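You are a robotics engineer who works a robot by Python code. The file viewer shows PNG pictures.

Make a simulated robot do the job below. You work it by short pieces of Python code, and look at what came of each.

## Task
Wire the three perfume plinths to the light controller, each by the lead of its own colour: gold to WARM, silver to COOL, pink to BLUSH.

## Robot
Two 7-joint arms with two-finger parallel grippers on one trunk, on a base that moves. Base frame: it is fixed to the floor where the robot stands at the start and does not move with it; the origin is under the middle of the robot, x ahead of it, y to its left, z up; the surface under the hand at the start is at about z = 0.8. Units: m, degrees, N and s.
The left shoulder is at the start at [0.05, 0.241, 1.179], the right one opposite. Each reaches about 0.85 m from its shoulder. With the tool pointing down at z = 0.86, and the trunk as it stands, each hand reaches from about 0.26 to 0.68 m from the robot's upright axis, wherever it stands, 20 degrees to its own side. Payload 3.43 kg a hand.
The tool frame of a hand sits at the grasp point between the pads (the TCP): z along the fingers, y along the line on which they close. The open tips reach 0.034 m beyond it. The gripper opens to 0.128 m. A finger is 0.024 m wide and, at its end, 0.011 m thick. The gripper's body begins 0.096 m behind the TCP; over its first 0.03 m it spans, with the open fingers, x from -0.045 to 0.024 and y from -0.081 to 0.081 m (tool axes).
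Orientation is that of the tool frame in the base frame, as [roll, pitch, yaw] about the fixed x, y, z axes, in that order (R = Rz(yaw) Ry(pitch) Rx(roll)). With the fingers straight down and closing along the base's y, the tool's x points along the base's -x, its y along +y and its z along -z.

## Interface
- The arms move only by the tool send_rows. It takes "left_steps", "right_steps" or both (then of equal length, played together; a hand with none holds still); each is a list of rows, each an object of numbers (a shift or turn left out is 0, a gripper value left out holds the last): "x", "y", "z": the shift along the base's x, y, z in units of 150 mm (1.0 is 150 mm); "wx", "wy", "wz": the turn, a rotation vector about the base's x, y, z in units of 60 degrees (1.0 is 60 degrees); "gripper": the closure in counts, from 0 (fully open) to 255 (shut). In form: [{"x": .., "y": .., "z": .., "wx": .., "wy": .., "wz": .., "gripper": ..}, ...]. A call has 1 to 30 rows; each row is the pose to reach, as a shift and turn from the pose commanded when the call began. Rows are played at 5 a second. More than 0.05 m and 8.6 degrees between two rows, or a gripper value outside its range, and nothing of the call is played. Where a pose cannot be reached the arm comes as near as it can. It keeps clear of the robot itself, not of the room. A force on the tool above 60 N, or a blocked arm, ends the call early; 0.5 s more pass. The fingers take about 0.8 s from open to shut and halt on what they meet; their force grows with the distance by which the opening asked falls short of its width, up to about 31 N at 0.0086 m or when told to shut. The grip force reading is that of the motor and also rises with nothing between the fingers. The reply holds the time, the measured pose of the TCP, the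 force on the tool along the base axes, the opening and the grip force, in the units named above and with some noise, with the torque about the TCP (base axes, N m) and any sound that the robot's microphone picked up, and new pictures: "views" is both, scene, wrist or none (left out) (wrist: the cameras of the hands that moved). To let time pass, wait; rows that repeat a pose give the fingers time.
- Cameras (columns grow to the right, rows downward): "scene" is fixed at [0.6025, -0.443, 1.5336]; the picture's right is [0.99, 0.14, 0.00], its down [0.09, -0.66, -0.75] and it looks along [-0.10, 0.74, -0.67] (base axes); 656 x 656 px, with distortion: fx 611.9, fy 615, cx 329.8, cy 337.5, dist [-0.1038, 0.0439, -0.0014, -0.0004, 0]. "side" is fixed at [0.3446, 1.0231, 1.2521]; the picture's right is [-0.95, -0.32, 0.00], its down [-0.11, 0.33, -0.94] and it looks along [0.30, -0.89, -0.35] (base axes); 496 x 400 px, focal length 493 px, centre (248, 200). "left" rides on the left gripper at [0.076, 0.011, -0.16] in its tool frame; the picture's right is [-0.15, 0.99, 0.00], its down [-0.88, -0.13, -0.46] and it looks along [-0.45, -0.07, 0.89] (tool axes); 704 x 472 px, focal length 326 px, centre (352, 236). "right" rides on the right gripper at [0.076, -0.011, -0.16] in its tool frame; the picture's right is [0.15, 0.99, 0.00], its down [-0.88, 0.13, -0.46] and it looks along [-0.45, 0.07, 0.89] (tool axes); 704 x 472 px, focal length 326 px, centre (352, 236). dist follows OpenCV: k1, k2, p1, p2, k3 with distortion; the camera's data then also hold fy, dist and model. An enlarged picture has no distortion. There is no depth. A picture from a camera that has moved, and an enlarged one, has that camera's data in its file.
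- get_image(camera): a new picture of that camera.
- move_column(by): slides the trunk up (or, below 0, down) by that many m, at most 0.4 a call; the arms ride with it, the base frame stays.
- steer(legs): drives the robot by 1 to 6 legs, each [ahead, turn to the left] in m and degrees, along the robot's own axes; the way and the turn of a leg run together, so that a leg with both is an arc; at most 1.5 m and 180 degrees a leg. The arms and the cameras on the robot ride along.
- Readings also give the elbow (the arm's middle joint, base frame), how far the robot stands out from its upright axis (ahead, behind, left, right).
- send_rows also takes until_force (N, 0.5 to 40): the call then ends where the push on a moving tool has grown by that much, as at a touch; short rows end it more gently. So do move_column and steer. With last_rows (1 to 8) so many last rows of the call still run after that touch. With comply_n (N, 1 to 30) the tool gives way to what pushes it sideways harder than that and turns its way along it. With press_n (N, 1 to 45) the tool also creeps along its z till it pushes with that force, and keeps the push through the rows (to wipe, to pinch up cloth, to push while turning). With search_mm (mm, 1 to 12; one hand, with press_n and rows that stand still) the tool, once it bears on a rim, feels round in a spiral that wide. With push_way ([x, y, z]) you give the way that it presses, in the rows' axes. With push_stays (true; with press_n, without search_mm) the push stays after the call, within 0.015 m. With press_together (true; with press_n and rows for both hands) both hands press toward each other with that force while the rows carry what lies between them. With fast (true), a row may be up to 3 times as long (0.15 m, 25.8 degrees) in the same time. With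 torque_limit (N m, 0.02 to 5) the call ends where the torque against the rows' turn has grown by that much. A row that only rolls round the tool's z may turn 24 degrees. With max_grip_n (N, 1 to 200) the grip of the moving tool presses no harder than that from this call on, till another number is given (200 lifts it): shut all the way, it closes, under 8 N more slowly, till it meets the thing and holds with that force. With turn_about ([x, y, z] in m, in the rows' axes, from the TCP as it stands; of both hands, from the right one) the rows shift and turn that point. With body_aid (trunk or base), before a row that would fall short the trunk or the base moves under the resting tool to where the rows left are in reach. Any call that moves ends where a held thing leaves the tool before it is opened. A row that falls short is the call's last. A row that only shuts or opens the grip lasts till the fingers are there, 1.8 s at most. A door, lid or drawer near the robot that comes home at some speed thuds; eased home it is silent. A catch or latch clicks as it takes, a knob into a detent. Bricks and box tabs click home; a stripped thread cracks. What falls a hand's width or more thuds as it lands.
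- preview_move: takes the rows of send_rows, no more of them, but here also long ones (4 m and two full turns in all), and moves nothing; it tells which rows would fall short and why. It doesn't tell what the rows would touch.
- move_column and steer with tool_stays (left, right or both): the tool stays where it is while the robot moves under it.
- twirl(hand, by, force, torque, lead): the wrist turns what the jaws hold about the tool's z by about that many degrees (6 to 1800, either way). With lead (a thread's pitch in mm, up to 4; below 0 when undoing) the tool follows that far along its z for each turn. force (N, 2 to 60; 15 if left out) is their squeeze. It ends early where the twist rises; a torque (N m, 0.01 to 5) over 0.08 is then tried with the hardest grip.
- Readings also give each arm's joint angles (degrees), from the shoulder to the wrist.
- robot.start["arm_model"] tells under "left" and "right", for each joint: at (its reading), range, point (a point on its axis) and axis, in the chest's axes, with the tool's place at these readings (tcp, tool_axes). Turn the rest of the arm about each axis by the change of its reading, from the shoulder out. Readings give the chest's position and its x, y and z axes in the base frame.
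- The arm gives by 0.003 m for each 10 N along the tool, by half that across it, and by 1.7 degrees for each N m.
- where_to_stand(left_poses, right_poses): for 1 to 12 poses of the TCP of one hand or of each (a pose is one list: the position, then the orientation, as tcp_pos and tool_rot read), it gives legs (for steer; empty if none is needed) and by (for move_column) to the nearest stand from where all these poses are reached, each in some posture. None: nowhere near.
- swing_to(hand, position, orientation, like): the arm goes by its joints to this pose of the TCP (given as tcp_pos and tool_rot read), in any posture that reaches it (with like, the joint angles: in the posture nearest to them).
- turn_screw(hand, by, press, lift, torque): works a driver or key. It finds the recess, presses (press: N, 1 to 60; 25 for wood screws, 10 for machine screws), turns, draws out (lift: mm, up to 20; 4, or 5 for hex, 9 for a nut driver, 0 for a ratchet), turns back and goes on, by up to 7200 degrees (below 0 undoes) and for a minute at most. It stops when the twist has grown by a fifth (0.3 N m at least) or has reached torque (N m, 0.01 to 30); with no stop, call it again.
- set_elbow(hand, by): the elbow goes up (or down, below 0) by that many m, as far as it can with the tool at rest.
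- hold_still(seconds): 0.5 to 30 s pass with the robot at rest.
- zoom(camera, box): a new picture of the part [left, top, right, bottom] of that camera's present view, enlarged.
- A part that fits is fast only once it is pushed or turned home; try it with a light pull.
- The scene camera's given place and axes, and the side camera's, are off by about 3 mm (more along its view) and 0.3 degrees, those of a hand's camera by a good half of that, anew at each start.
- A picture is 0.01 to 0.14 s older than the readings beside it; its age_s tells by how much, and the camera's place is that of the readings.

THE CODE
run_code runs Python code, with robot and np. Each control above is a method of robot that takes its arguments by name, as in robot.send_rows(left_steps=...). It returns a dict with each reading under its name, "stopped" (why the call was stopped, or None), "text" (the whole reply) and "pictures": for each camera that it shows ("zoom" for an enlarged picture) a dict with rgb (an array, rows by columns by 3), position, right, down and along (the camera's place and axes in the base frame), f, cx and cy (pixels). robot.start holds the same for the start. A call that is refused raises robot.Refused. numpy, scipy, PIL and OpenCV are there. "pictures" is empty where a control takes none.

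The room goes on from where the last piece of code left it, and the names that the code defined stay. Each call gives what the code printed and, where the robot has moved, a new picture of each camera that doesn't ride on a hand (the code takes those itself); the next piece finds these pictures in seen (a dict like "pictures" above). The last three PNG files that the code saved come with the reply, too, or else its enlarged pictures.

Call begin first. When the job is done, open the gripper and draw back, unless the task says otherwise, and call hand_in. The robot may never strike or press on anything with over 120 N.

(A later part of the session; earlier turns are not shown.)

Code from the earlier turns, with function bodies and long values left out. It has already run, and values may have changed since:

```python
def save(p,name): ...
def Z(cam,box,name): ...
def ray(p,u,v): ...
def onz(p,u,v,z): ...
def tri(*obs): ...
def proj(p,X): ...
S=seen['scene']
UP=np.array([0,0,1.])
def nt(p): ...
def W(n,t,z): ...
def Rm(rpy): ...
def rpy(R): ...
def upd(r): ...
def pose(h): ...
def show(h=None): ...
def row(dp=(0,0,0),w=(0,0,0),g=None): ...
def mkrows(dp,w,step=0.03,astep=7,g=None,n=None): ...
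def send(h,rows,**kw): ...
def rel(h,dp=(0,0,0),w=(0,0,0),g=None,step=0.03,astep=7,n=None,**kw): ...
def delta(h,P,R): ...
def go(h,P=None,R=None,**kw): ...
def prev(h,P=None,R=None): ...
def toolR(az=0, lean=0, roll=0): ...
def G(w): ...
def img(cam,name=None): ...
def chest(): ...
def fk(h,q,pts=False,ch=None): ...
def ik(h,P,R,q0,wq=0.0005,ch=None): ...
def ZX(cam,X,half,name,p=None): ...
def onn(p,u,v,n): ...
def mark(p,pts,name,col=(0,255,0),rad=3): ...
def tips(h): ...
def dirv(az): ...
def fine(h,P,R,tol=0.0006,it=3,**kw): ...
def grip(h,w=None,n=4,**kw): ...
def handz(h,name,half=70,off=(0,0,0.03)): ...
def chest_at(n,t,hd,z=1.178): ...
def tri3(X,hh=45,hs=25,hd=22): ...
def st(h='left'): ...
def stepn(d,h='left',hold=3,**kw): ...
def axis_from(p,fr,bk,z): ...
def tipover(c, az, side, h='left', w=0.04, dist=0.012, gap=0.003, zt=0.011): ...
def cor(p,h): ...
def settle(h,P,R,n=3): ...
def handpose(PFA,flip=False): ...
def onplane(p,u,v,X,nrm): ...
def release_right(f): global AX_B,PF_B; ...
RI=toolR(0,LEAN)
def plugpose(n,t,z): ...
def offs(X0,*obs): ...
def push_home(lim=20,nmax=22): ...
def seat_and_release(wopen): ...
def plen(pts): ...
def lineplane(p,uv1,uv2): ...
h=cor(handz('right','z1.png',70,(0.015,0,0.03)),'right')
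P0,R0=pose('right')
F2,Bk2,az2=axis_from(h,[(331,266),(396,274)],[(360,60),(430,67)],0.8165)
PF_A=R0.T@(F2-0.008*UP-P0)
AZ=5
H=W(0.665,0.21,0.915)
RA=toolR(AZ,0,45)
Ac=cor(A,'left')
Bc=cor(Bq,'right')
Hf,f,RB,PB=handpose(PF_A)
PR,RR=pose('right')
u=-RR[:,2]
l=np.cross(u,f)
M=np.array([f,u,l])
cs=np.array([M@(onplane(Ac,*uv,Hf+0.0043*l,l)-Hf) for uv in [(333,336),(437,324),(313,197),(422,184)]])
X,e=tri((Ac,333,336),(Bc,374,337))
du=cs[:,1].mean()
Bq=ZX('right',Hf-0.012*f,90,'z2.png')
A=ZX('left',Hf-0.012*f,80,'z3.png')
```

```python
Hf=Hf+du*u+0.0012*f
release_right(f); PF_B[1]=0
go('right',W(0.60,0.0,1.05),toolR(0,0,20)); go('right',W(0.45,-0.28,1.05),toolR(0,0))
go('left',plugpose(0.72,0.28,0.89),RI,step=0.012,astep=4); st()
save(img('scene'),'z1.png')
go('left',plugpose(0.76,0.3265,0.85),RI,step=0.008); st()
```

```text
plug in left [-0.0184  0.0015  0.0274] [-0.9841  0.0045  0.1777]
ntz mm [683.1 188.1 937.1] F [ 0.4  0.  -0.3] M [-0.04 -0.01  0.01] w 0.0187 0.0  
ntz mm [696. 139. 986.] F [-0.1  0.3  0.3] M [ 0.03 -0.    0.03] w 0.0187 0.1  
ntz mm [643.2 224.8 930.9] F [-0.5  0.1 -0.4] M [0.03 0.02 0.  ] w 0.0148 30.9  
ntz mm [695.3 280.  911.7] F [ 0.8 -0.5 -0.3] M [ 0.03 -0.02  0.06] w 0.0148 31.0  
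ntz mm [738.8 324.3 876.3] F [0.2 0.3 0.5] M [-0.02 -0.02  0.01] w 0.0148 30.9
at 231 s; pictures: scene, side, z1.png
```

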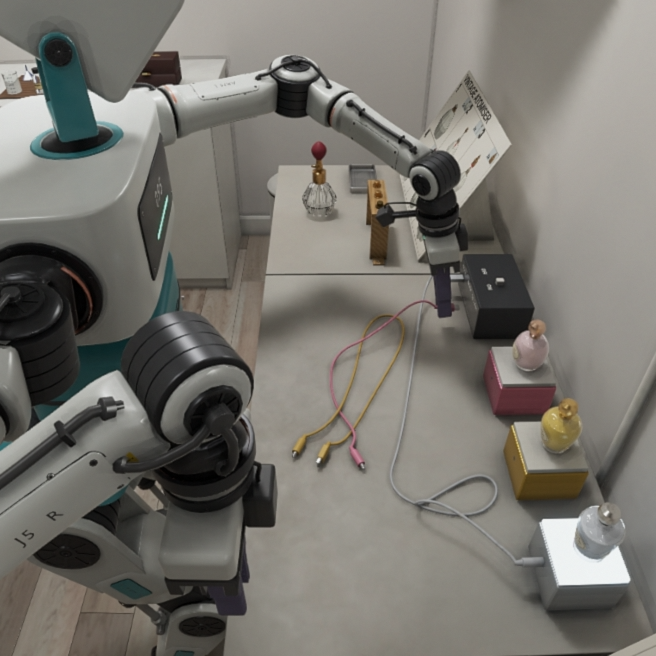

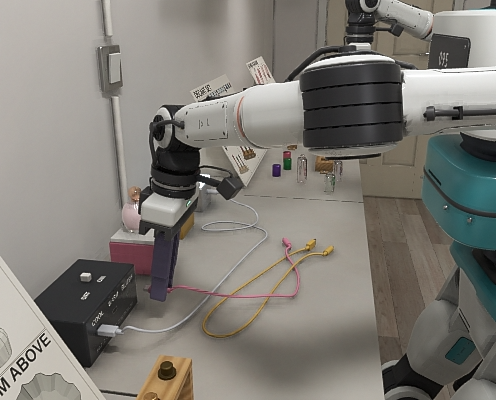

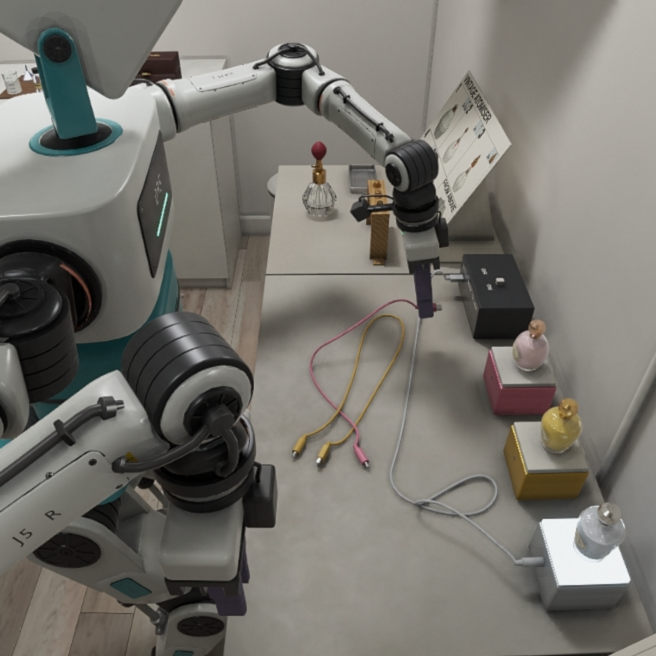

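```python
go('left',plugpose(0.780,0.3272,0.840),RI,step=0.005); upd(robot.hold_still(seconds=0.5)); st()
X0=W(0.7965,0.326,0.84)
A,B,C=tri3(W(0.79,0.326,0.841),hh=45,hs=18,hd=26)
```

```text
ntz mm [756.7 328.9 863.1] F [-0.1 -0.3  0.1] M [-0.01  0.04  0.03] w 0.0148 31.1
at 233 s; pictures: scene, side, z1.png, z2.png, z3.png
```

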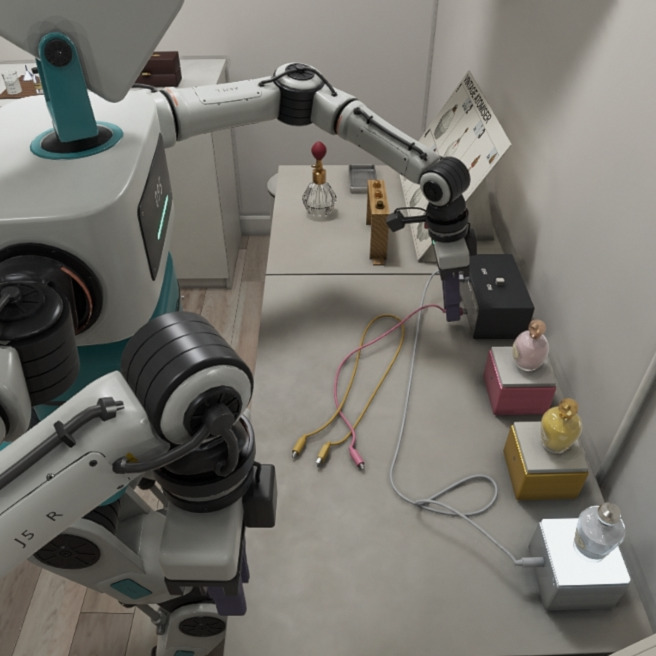

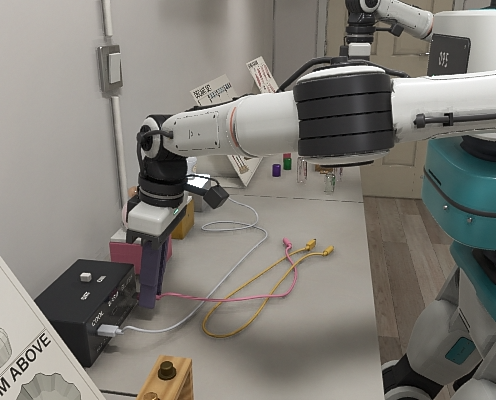

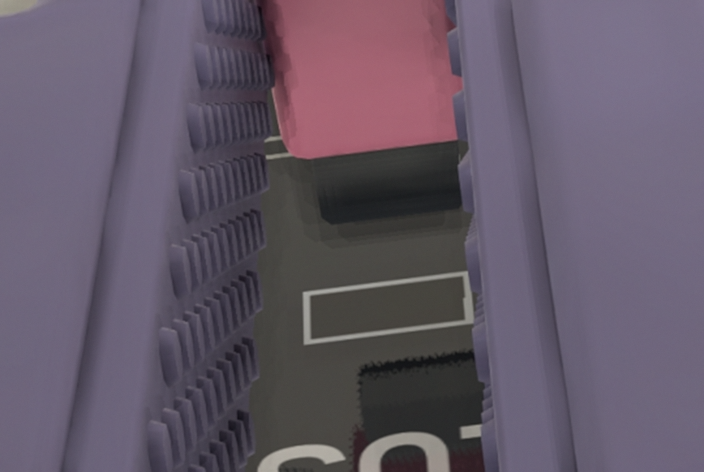

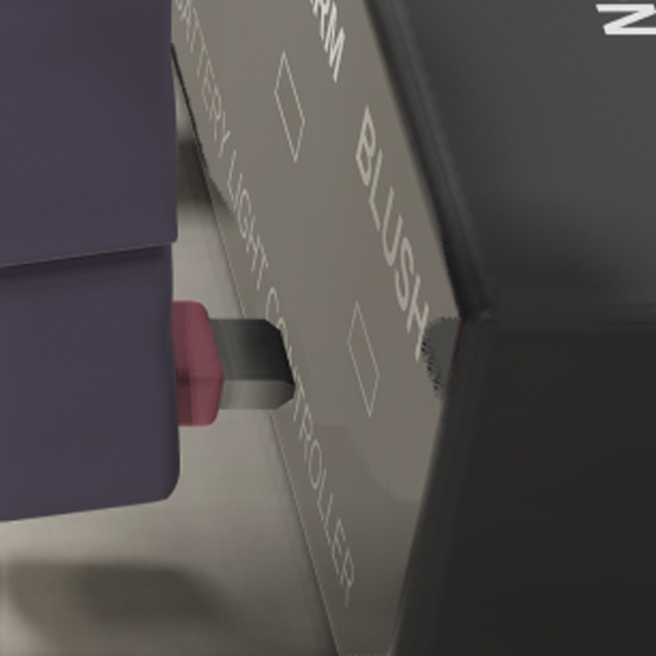

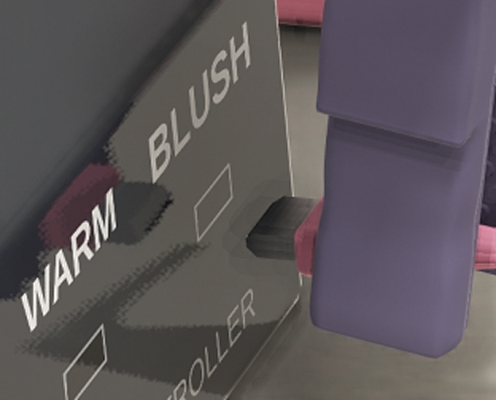

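```python
s=offs(X0,(B,(245,364),(363.5,359)),(C,(277,228),(213.5,202.5)))
Ac=cor(A,'left')
print('socket inner left',nt(onn(Ac,309,297,0.7965)),nt(onn(Ac,311,338,0.7965)))
print('blade left',nt(onz(Ac,314,160,0.8405)),nt(onz(Ac,321,208,0.8405)))
rel('left',W(0.006,s[0]/1000,s[1]/1000),n=4); upd(robot.hold_still(seconds=0.5)); st()
A,B,C=tri3(W(0.79,0.326,0.841),hh=45,hs=18,hd=26)
```

```text
normal(t,z) [0.63 0.77] socket-plug mm 0.54
  normal(t,z) [ 0.54 -0.84] socket-plug mm -3.1
move dt,dz mm [-2.04  2.37]
socket inner left [0.7965 0.3208 0.8393] [0.7965 0.3209 0.8446]
blade left [0.7808 0.3236 0.8405] [0.7859 0.3234 0.8405]
ntz mm [762.3 326.7 865.6] F [-0.  -0.2  0.4] M [0.02 0.02 0.  ] w 0.0148 30.3
at 236 s; pictures: scene, side, z1.png, z2.png, z3.png
```

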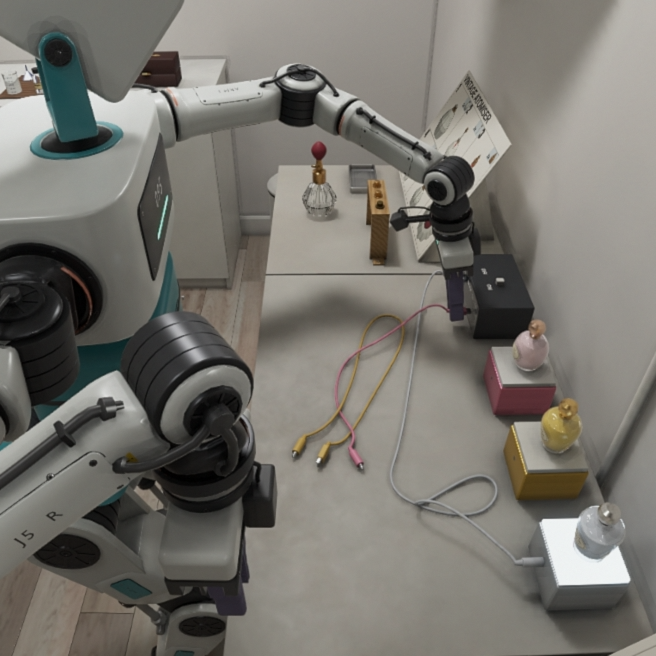

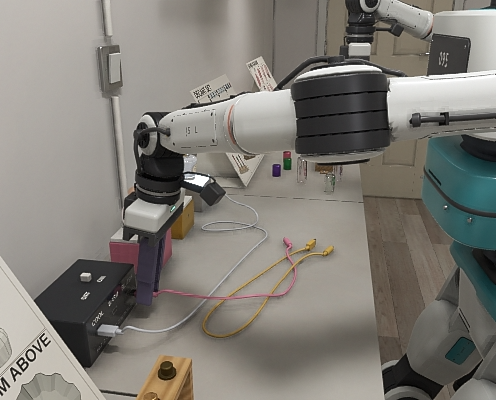

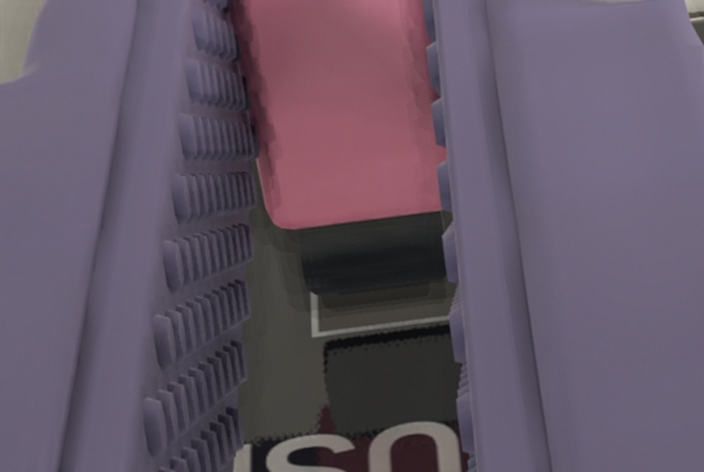

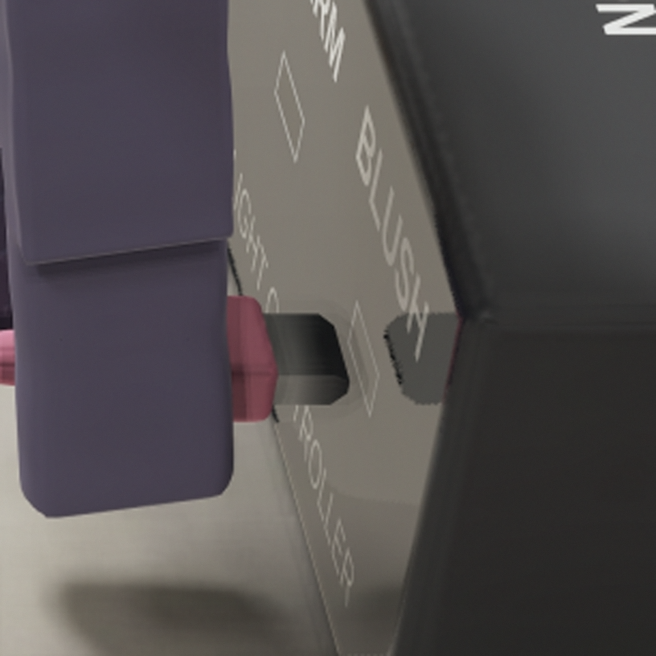

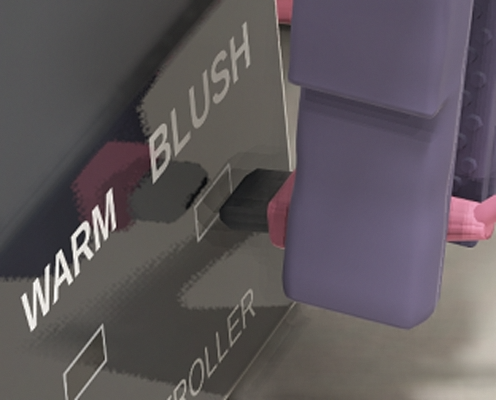

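```python
s=offs(X0,(B,(300,359.5),(363.5,359)),(C,(250,200),(213.5,202.5)))
stepn((1,s[0],s[1]))
for i in range(9):
    F=stepn((1,0,0))
    if F[0]<-5: break
A,B,C=tri3(W(0.79,0.326,0.841),hh=45,hs=18,hd=26)
```

```text
normal(t,z) [0.63 0.77] socket-plug mm 0.03
  normal(t,z) [ 0.54 -0.84] socket-plug mm 1.0
move dt,dz mm [ 0.83 -0.65]
ntz mm [762.2 327.6 864.1] F [ 0.  -0.3 -0.3] M [ 0.03 -0.   -0.01] w 0.0148 31.1  
ntz mm [764.7 326.8 864.7] F [-0.3 -0.2  0.1] M [ 0.01 -0.03  0.03] w 0.0148 30.9  
ntz mm [764.9 326.8 865.8] F [ 0.3  0.2 -0. ] M [-0.03  0.01  0.02] w 0.0148 31.2  
ntz mm [766.8 327.3 866.4] F [-0.7  0.3  1.5] M [ 0.02 -0.05  0.01] w 0.0148 31.2  
ntz mm [767.3 327.3 866.5] F [-1.8 -0.3  0.3] M [ 0.05  0.04 -0.04] w 0.0148 30.7  
ntz mm [767.8 328.4 864.5] F [-3.6  0.7  1.7] M [0.02 0.02 0.01] w 0.0148 31.1  
ntz mm [768.3 328.4 864.7] F [-4.7 -0.3  0.2] M [-0.04  0.12 -0.03] w 0.0148 30.8  
ntz mm [767.6 327.4 865.7] F [-6.1  0.4  0.9] M [0.02 0.14 0.02] w 0.0148 30.7
at 243 s; pictures: scene, side, z1.png, z2.png, z3.png
```

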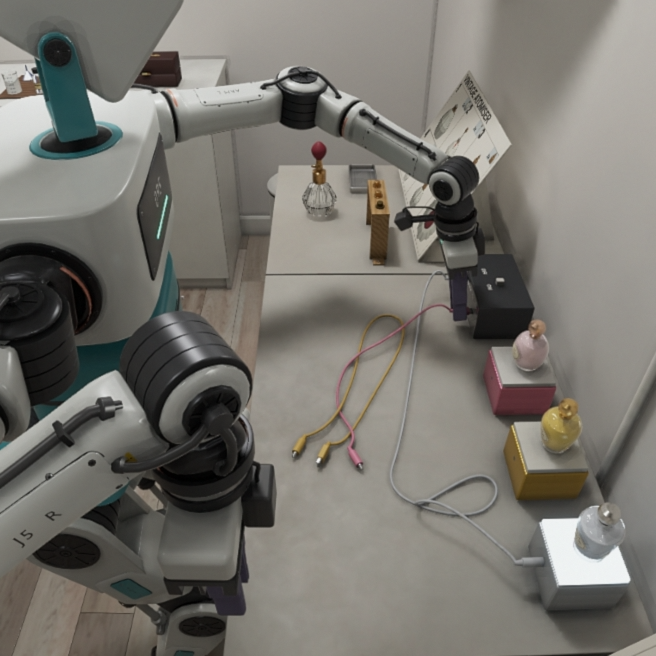

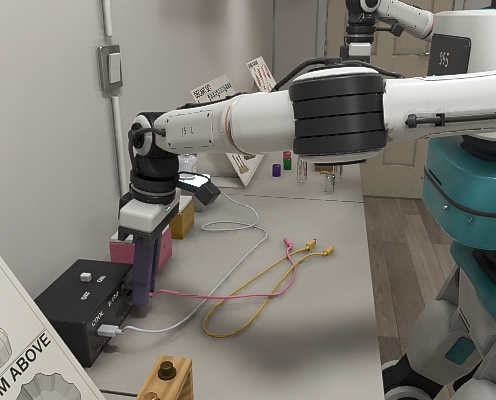

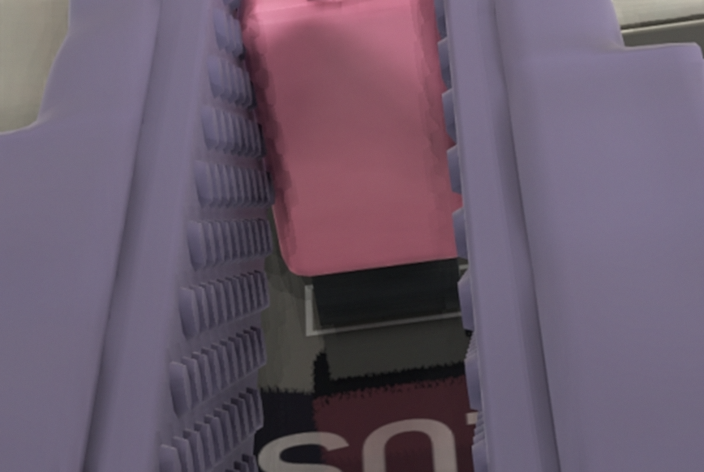

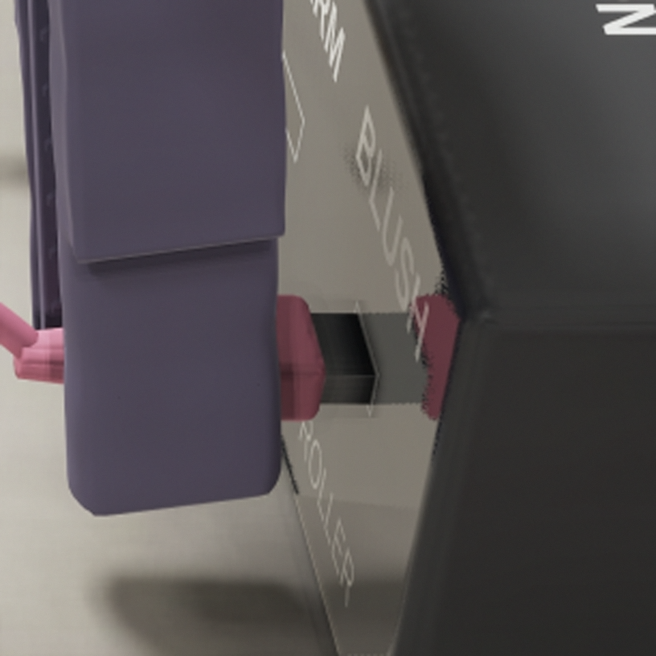

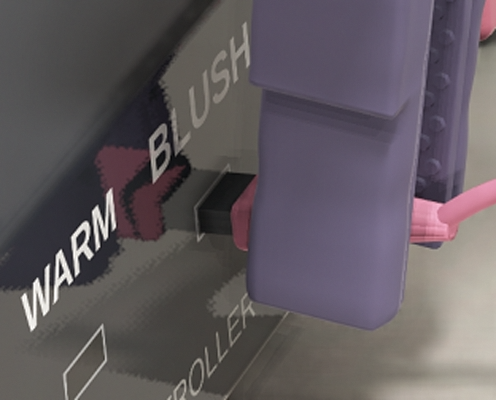

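```python
ok=push_home(); print(ok)
if ok: seat_and_release(0.030)
A,B,C=tri3(W(0.78,0.326,0.841),hh=60,hs=25,hd=35)
```

```text
ntz mm [768.9 327.3 865.5] F [-7.2  0.4  2.5] M [-0.02  0.13  0.02] w 0.0148 31.0  
ntz mm [769.4 327.4 865.6] F [-8.5 -0.   0.8] M [0.04 0.22 0.  ] w 0.0148 31.1  
ntz mm [771.  327.2 865.7] F [-9.6  0.6  1.2] M [0.02 0.21 0.02] w 0.0148 31.2  
ntz mm [771.1 327.3 865.7] F [-10.3  -0.5   0.9] M [ 0.02  0.22 -0.03] w 0.0148 31.0  
ntz mm [773.3 326.4 864.7] F [-9.2  0.7  2. ] M [0.04 0.13 0.04] w 0.0148 30.8  
ntz mm [772.2 327.5 865.2] F [-9.3  0.3  0.8] M [0.04 0.21 0.05] w 0.0148 31.2 {'heard': 'snap'} 
True
ntz mm [774.4 327.3 865.2] F [-9.   0.1  0.9] M [0.05 0.2  0.  ] w 0.0148 31.2  
ntz mm [774.7 327.3 865.2] F [-10.5   0.6   1.3] M [-0.02  0.22  0.04] w 0.0148 30.9  
ntz mm [774.8 327.3 865.3] F [-13.3   0.5   1.7] M [0.03 0.26 0.06] w 0.0148 31.6  
ntz mm [774.7 327.3 865.2] F [-11.2   0.2   1.1] M [0.02 0.25 0.03] w 0.0148 30.9  
ntz mm [774.6 327.3 865.1] F [-7.   0.2  0.4] M [0.05 0.19 0.03] w 0.0148 31.2  
ntz mm [774.5 327.2 865. ] F [-3.   0.5 -0.1] M [0.03 0.09 0.04] w 0.0148 30.9  
ntz mm [774.4 327.2 864.9] F [-0.4  0.7  0.2] M [0.04 0.01 0.06] w 0.0148 31.6  
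ntz mm [774.3 327.3 864.8] F [ 2.3 -0.4  0.3] M [ 0.03 -0.05  0.01] w 0.0148 30.8  
ntz mm [774.4 327.3 864.9] F [ 0.4 -0.   0. ] M [ 0.    0.01 -0.01] w 0.0148 30.9  
ntz mm [774.4 327.2 864.9] F [ 0.1 -0.   0. ] M [-0.02  0.    0.  ] w 0.0297 0.1  
ntz mm [763.9 326.4 914.2] F [0.7 0.1 0.2] M [ 0.03 -0.03  0.01] w 0.0297 0.1  
ntz mm [745.5 329.  954.9] F [-0.3  0.7 -0.5] M [-0.02 -0.01 -0.02] w 0.0297 0.1
at 260 s; pictures: scene, side, z1.png, z2.png, z3.png
```

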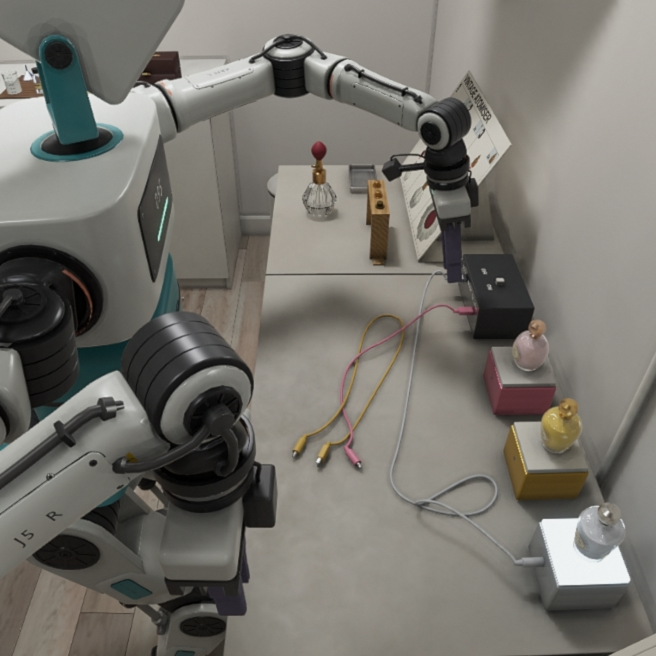

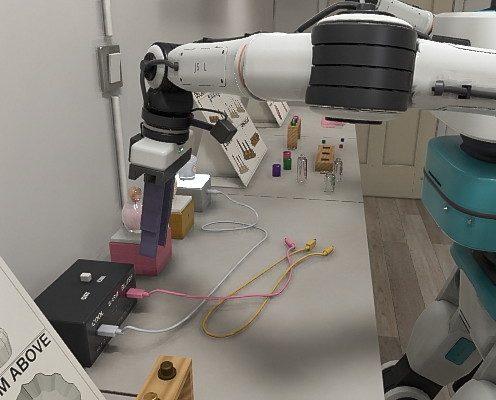

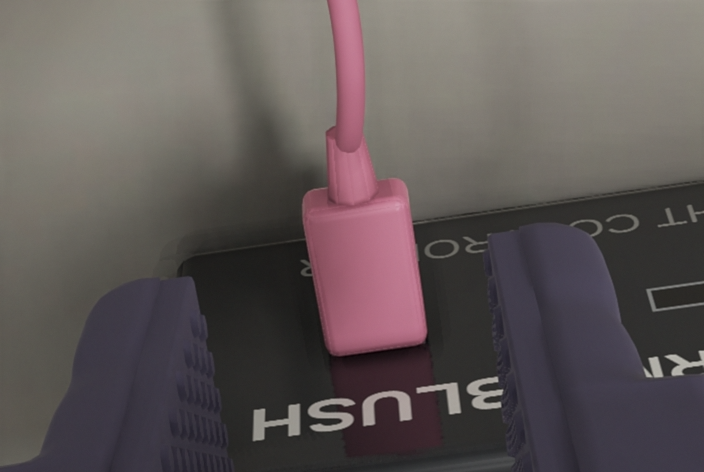

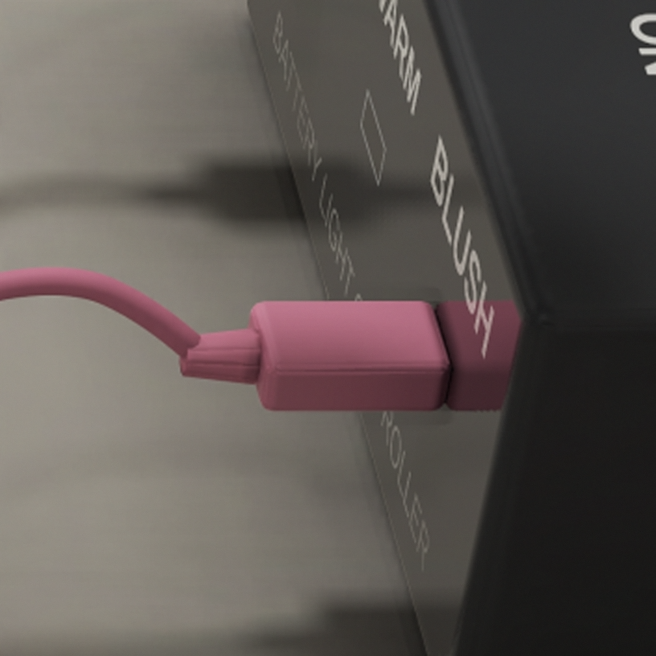

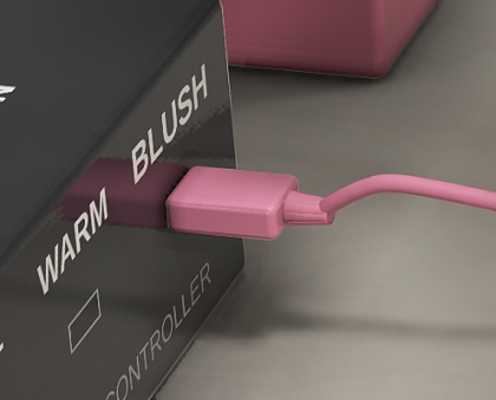

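```python
go('left',W(0.58,0.25,1.0),toolR(-20,0))
r=upd(robot.steer(legs=[[0,-31]])); print(r['stopped'],r['robot x, y, heading']); show('left')
a2=Z('scene',[280,300,440,480],'z1.png')
prev('left',W(0.492,0.05,0.88),toolR(-110,8))
prev('left',W(0.492,0.05,0.837),toolR(-110,8))
prev('left',W(0.785,0.0,0.87),toolR(0,8))
```

```text
None [0.1662, 0.1372, -17.7]
left ntz [0.5936 0.0251 1.0015] rpy [-179.8, -0.3, 137.1] F(ntz) [-0.3  0.9 -0.4] M [-0.01 -0.02  0.01] w 0.0297 gf 0.1 q [105.1, 31.7, -95.4, 108.2, 103.3, -88.6, 50.5]
every row is in reach
every row is in reach
every row is in reach
at 264 s; pictures: scene, side, z1.png
```

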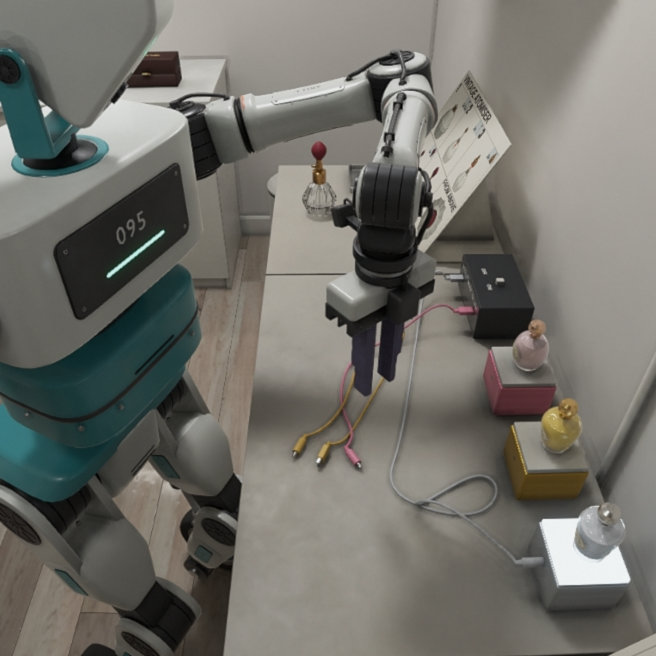

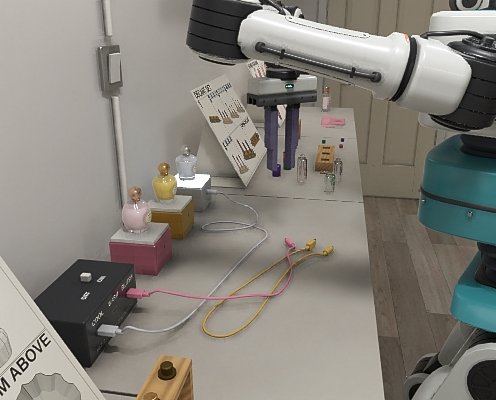

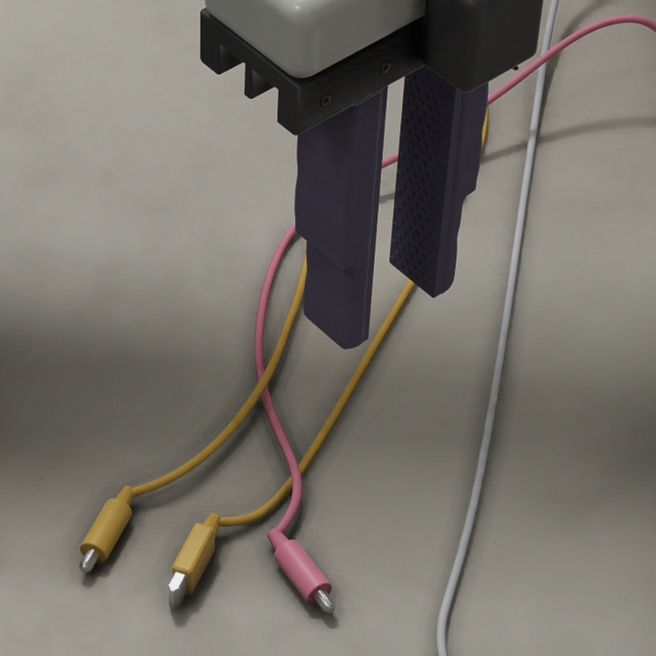

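```python
go('left',W(0.493,0.055,0.93),toolR(-110,6),g=G(0.026)); go('left',W(0.493,0.055,0.868),toolR(-110,6),step=0.012); show('left')
A=ZX('left',W(0.492,0.05,0.806),70,'z1.png'); B=ZX('scene',W(0.492,0.05,0.806),25,'z2.png',S)
```

```text
left ntz [0.4927 0.0573 0.8674] rpy [179.7, 5.9, 78.0] F(ntz) [ 0.6  0.4 -0.7] M [ 0.03 -0.    0.01] w 0.026 gf 0.0 q [89.1, 35.4, -104.6, 131.0, 77.8, -73.5, 12.8]
at 268 s; pictures: scene, side, z1.png, z2.png
```

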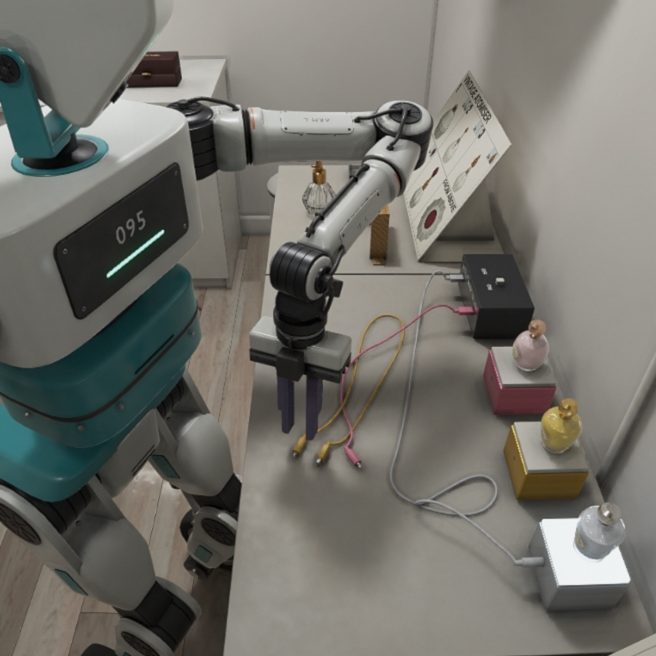

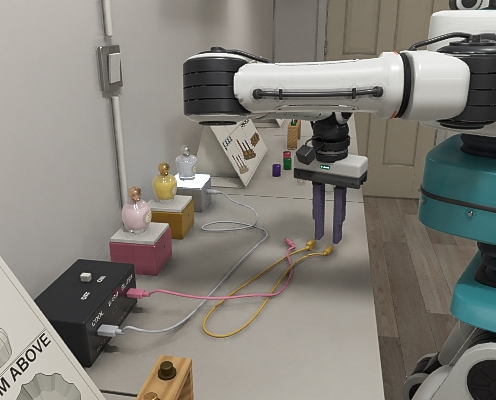

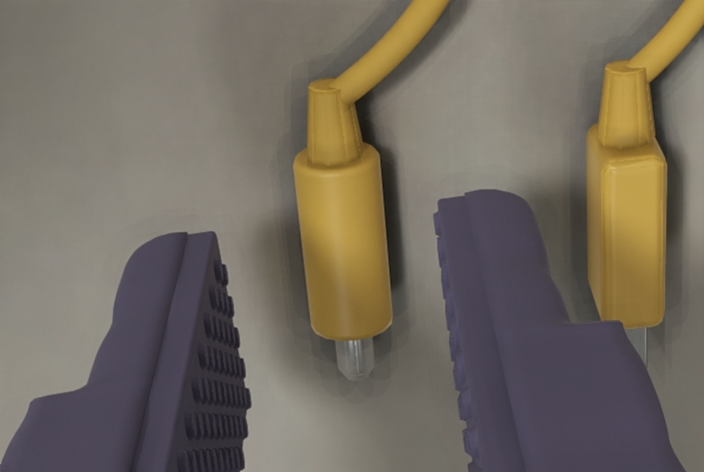

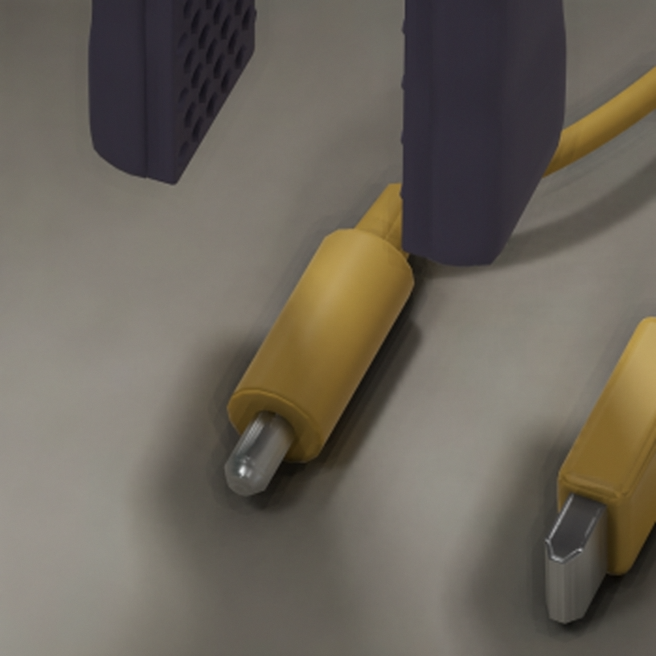

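```python
Ac=cor(A,'left')
F,Bk,az=axis_from(Ac,[(311,328),(393,321)],[(294,162),(381,153)],0.8065)
LB=6
def barrel_grasp(F,az,back=0.0178):
    R=toolR(az,LB); c=F-dirv(az)*back; P=c-0.030*R[:,2]; P[2]=0.8366
    go('left',P+0.015*UP,R,step=0.01,g=G(0.026)); settle('left',P,R); st()
barrel_grasp(F,az)
h=cor(handz('left','z1.png',70,(0.0,0,0.03)),'left'); P,R=pose('left'); B=ZX('scene',P-0.028*UP,25,'z2.png',S)
```

```text
front [0.485  0.0386 0.8065] back [0.4956 0.0624 0.8065] len 0.0261 az -113.9 width 0.012
err mm [-0.7 -1.3  0.4] deg [-0.04 -0.09 -0.01]
ntz mm [494.2  59.  836.2] F [ 0.2 -0.  -0.2] M [ 0.    0.   -0.01] w 0.026 0.1
at 272 s; pictures: scene, side, z1.png, z2.png
```

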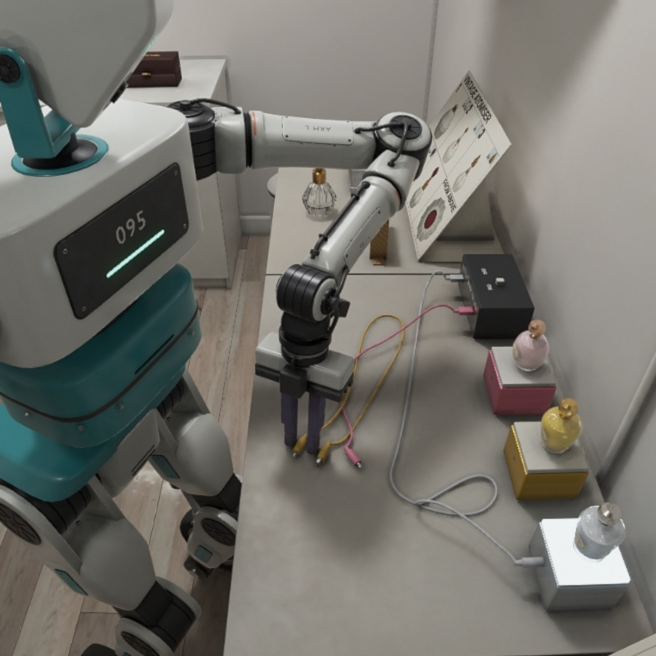

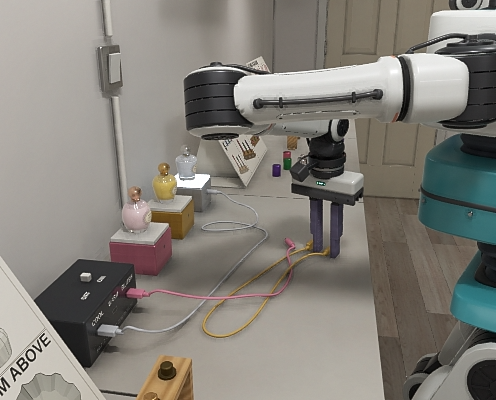

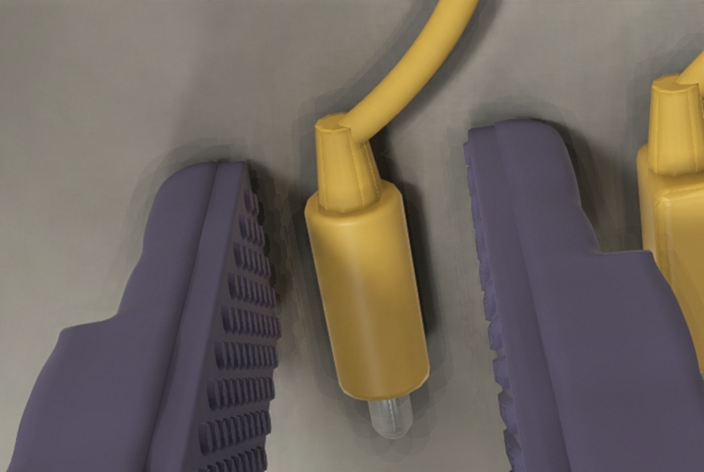

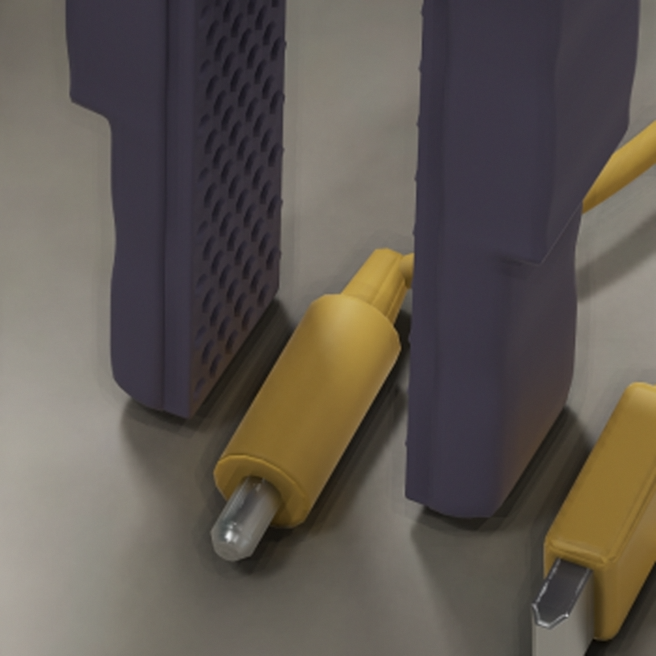

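```python
grip('left'); st(); P0,R0=pose('left')
h=cor(handz('left','z1.png',70,(0.0,0,0.03)),'left')
rel('left',[0,0,0.07],step=0.012); st()
go('left',W(0.60,0.04,0.94),toolR(-60,LB),step=0.012,astep=4); st()
save(img('scene'),'z2.png')
go('left',W(0.72,0.0,0.91),toolR(0,LB),step=0.012,astep=4); st()
img('left','z3.png');
```

```text
ntz mm [494.2  59.  836.2] F [ 0.  -0.1  0. ] M [ 0.01 -0.05  0.  ] w 0.0105 31.4  
ntz mm [494.6  56.6 906. ] F [-0.5 -0.7  0.5] M [0.01 0.05 0.05] w 0.0105 30.9  
ntz mm [601.2  40.2 940.6] F [ 0.6 -0.6 -0.2] M [-0.01  0.    0.01] w 0.0105 31.1  
ntz mm [718.4   0.7 909.5] F [0.2 0.5 0.2] M [-0.01 -0.04 -0.02] w 0.0105 30.8
at 282 s; pictures: scene, side, z1.png, z2.png, z3.png
```

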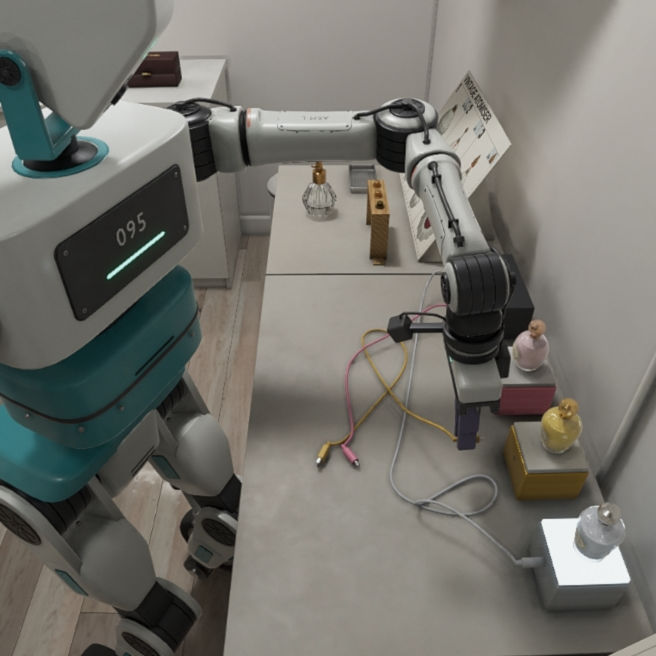

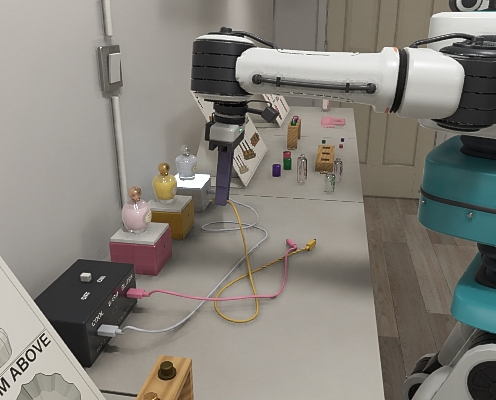

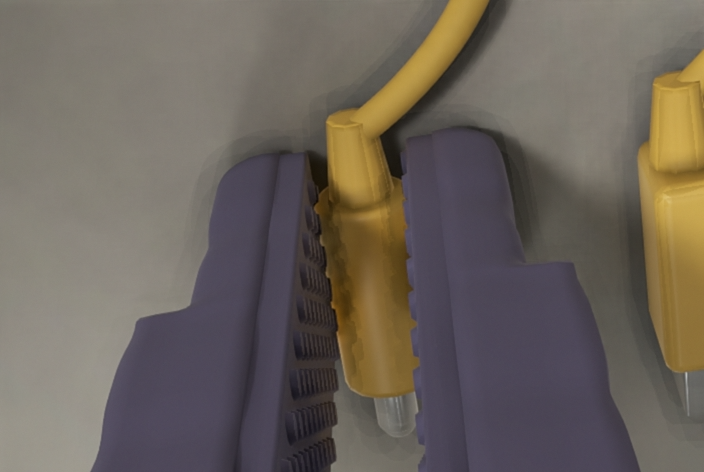

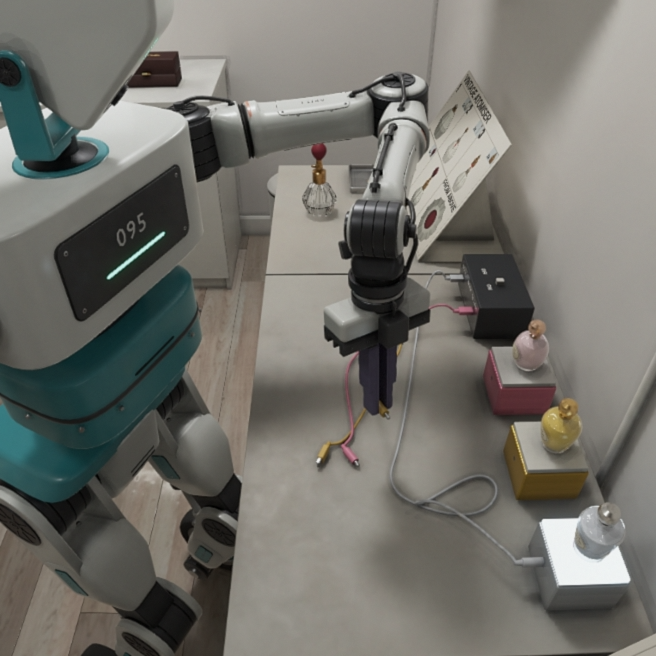

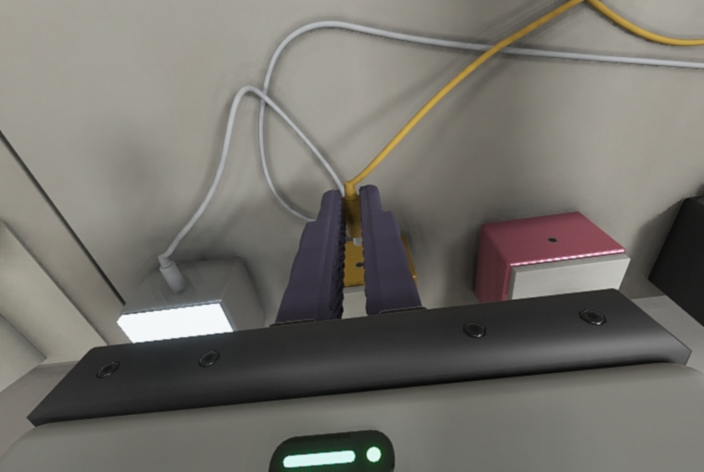

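```python
F2,Bk2,az2=axis_from(h,[(346,386),(434,375)],[(313,210),(408,196)],0.8065)
PF_B=R0.T@(F2-P0); print(PF_B); PF_B[1]=0
RI=toolR(0,LB)
go('left',plugpose(0.765,-0.002,0.86),RI,step=0.008)
go('left',plugpose(0.781,-0.002,0.841),RI,step=0.005); upd(robot.hold_still(seconds=0.5)); st()
X0=W(0.7965,-0.003,0.84)
A,B,C=tri3(W(0.79,-0.003,0.841),hh=45,hs=18,hd=18)
```

```text
front [0.4855 0.0366 0.8065] back [0.4962 0.0606 0.8065] len 0.0262 az -114.0 width 0.0117
[-0.0207  0.0013  0.0321]
ntz mm [756.4  -2.  871.1] F [ 0.  -0.2 -0.1] M [-0.01  0.01  0.01] w 0.0105 30.8
at 285 s; pictures: scene, side, z1.png, z2.png, z3.png
```

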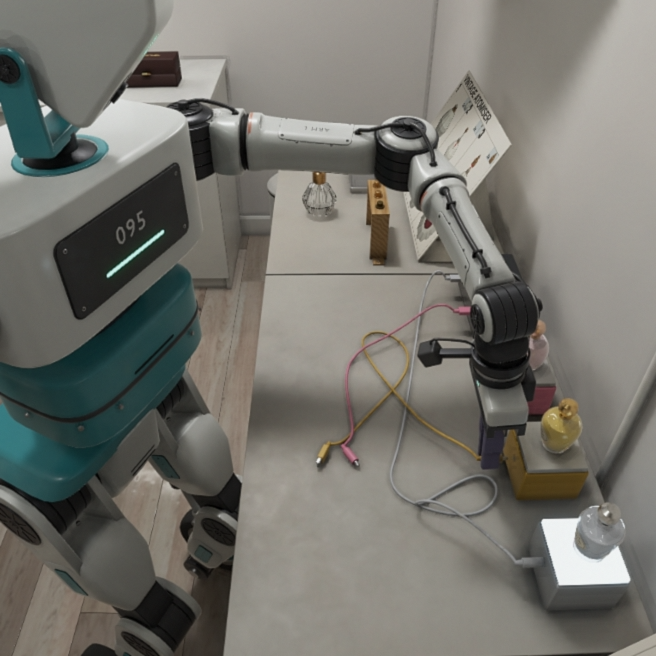

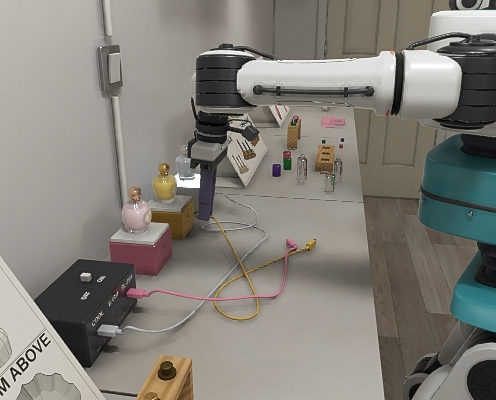

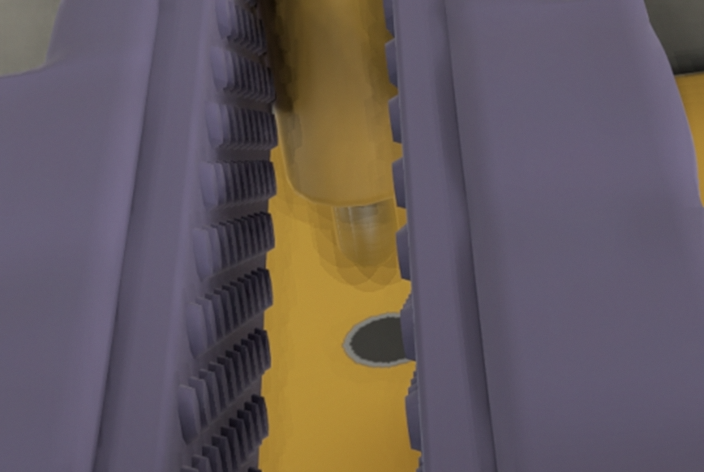

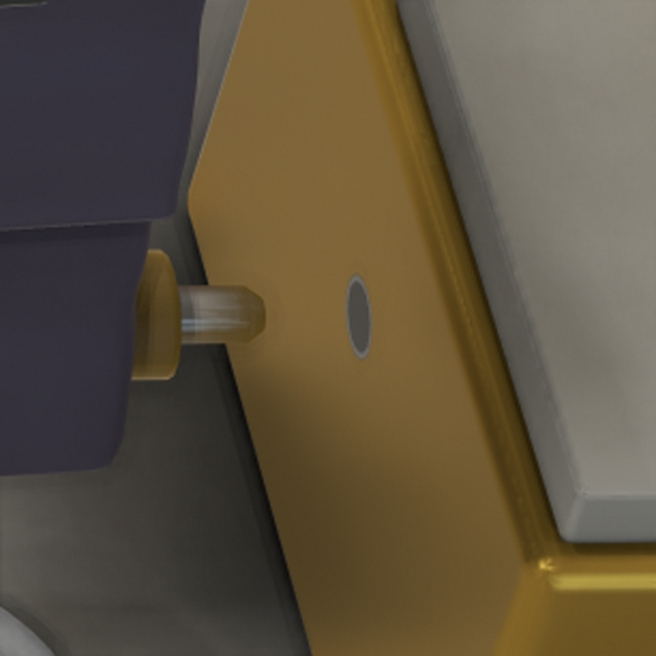

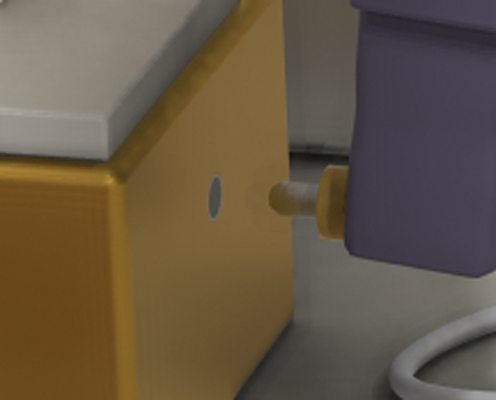

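```python
s=offs(X0,(B,(250,315),(359,316)),(C,(281,198.5),(215.5,197)))
Ac=cor(A,'left'); print(nt(onn(Ac,342,345,0.7975))+[0,0.0041,0], nt(onz(Ac,369,262,0.841)))
rel('left',W(0.007,s[0]/1000,s[1]/1000),n=4); upd(robot.hold_still(seconds=0.5)); st()
A,B,C=tri3(W(0.79,-0.003,0.841),hh=45,hs=18,hd=18)
```

```text
normal(t,z) [0.8 0.6] socket-plug mm -0.15
  normal(t,z) [ 0.39 -0.92] socket-plug mm 0.5
move dt,dz mm [ 0.17 -0.47]
[ 0.7975 -0.0014  0.8451] [ 0.7921 -0.0022  0.841 ]
ntz mm [764.2  -2.1 869.5] F [-0.2  0.2 -0.4] M [ 0.02 -0.02  0.  ] w 0.0105 31.0
at 287 s; pictures: scene, side, z1.png, z2.png, z3.png
```

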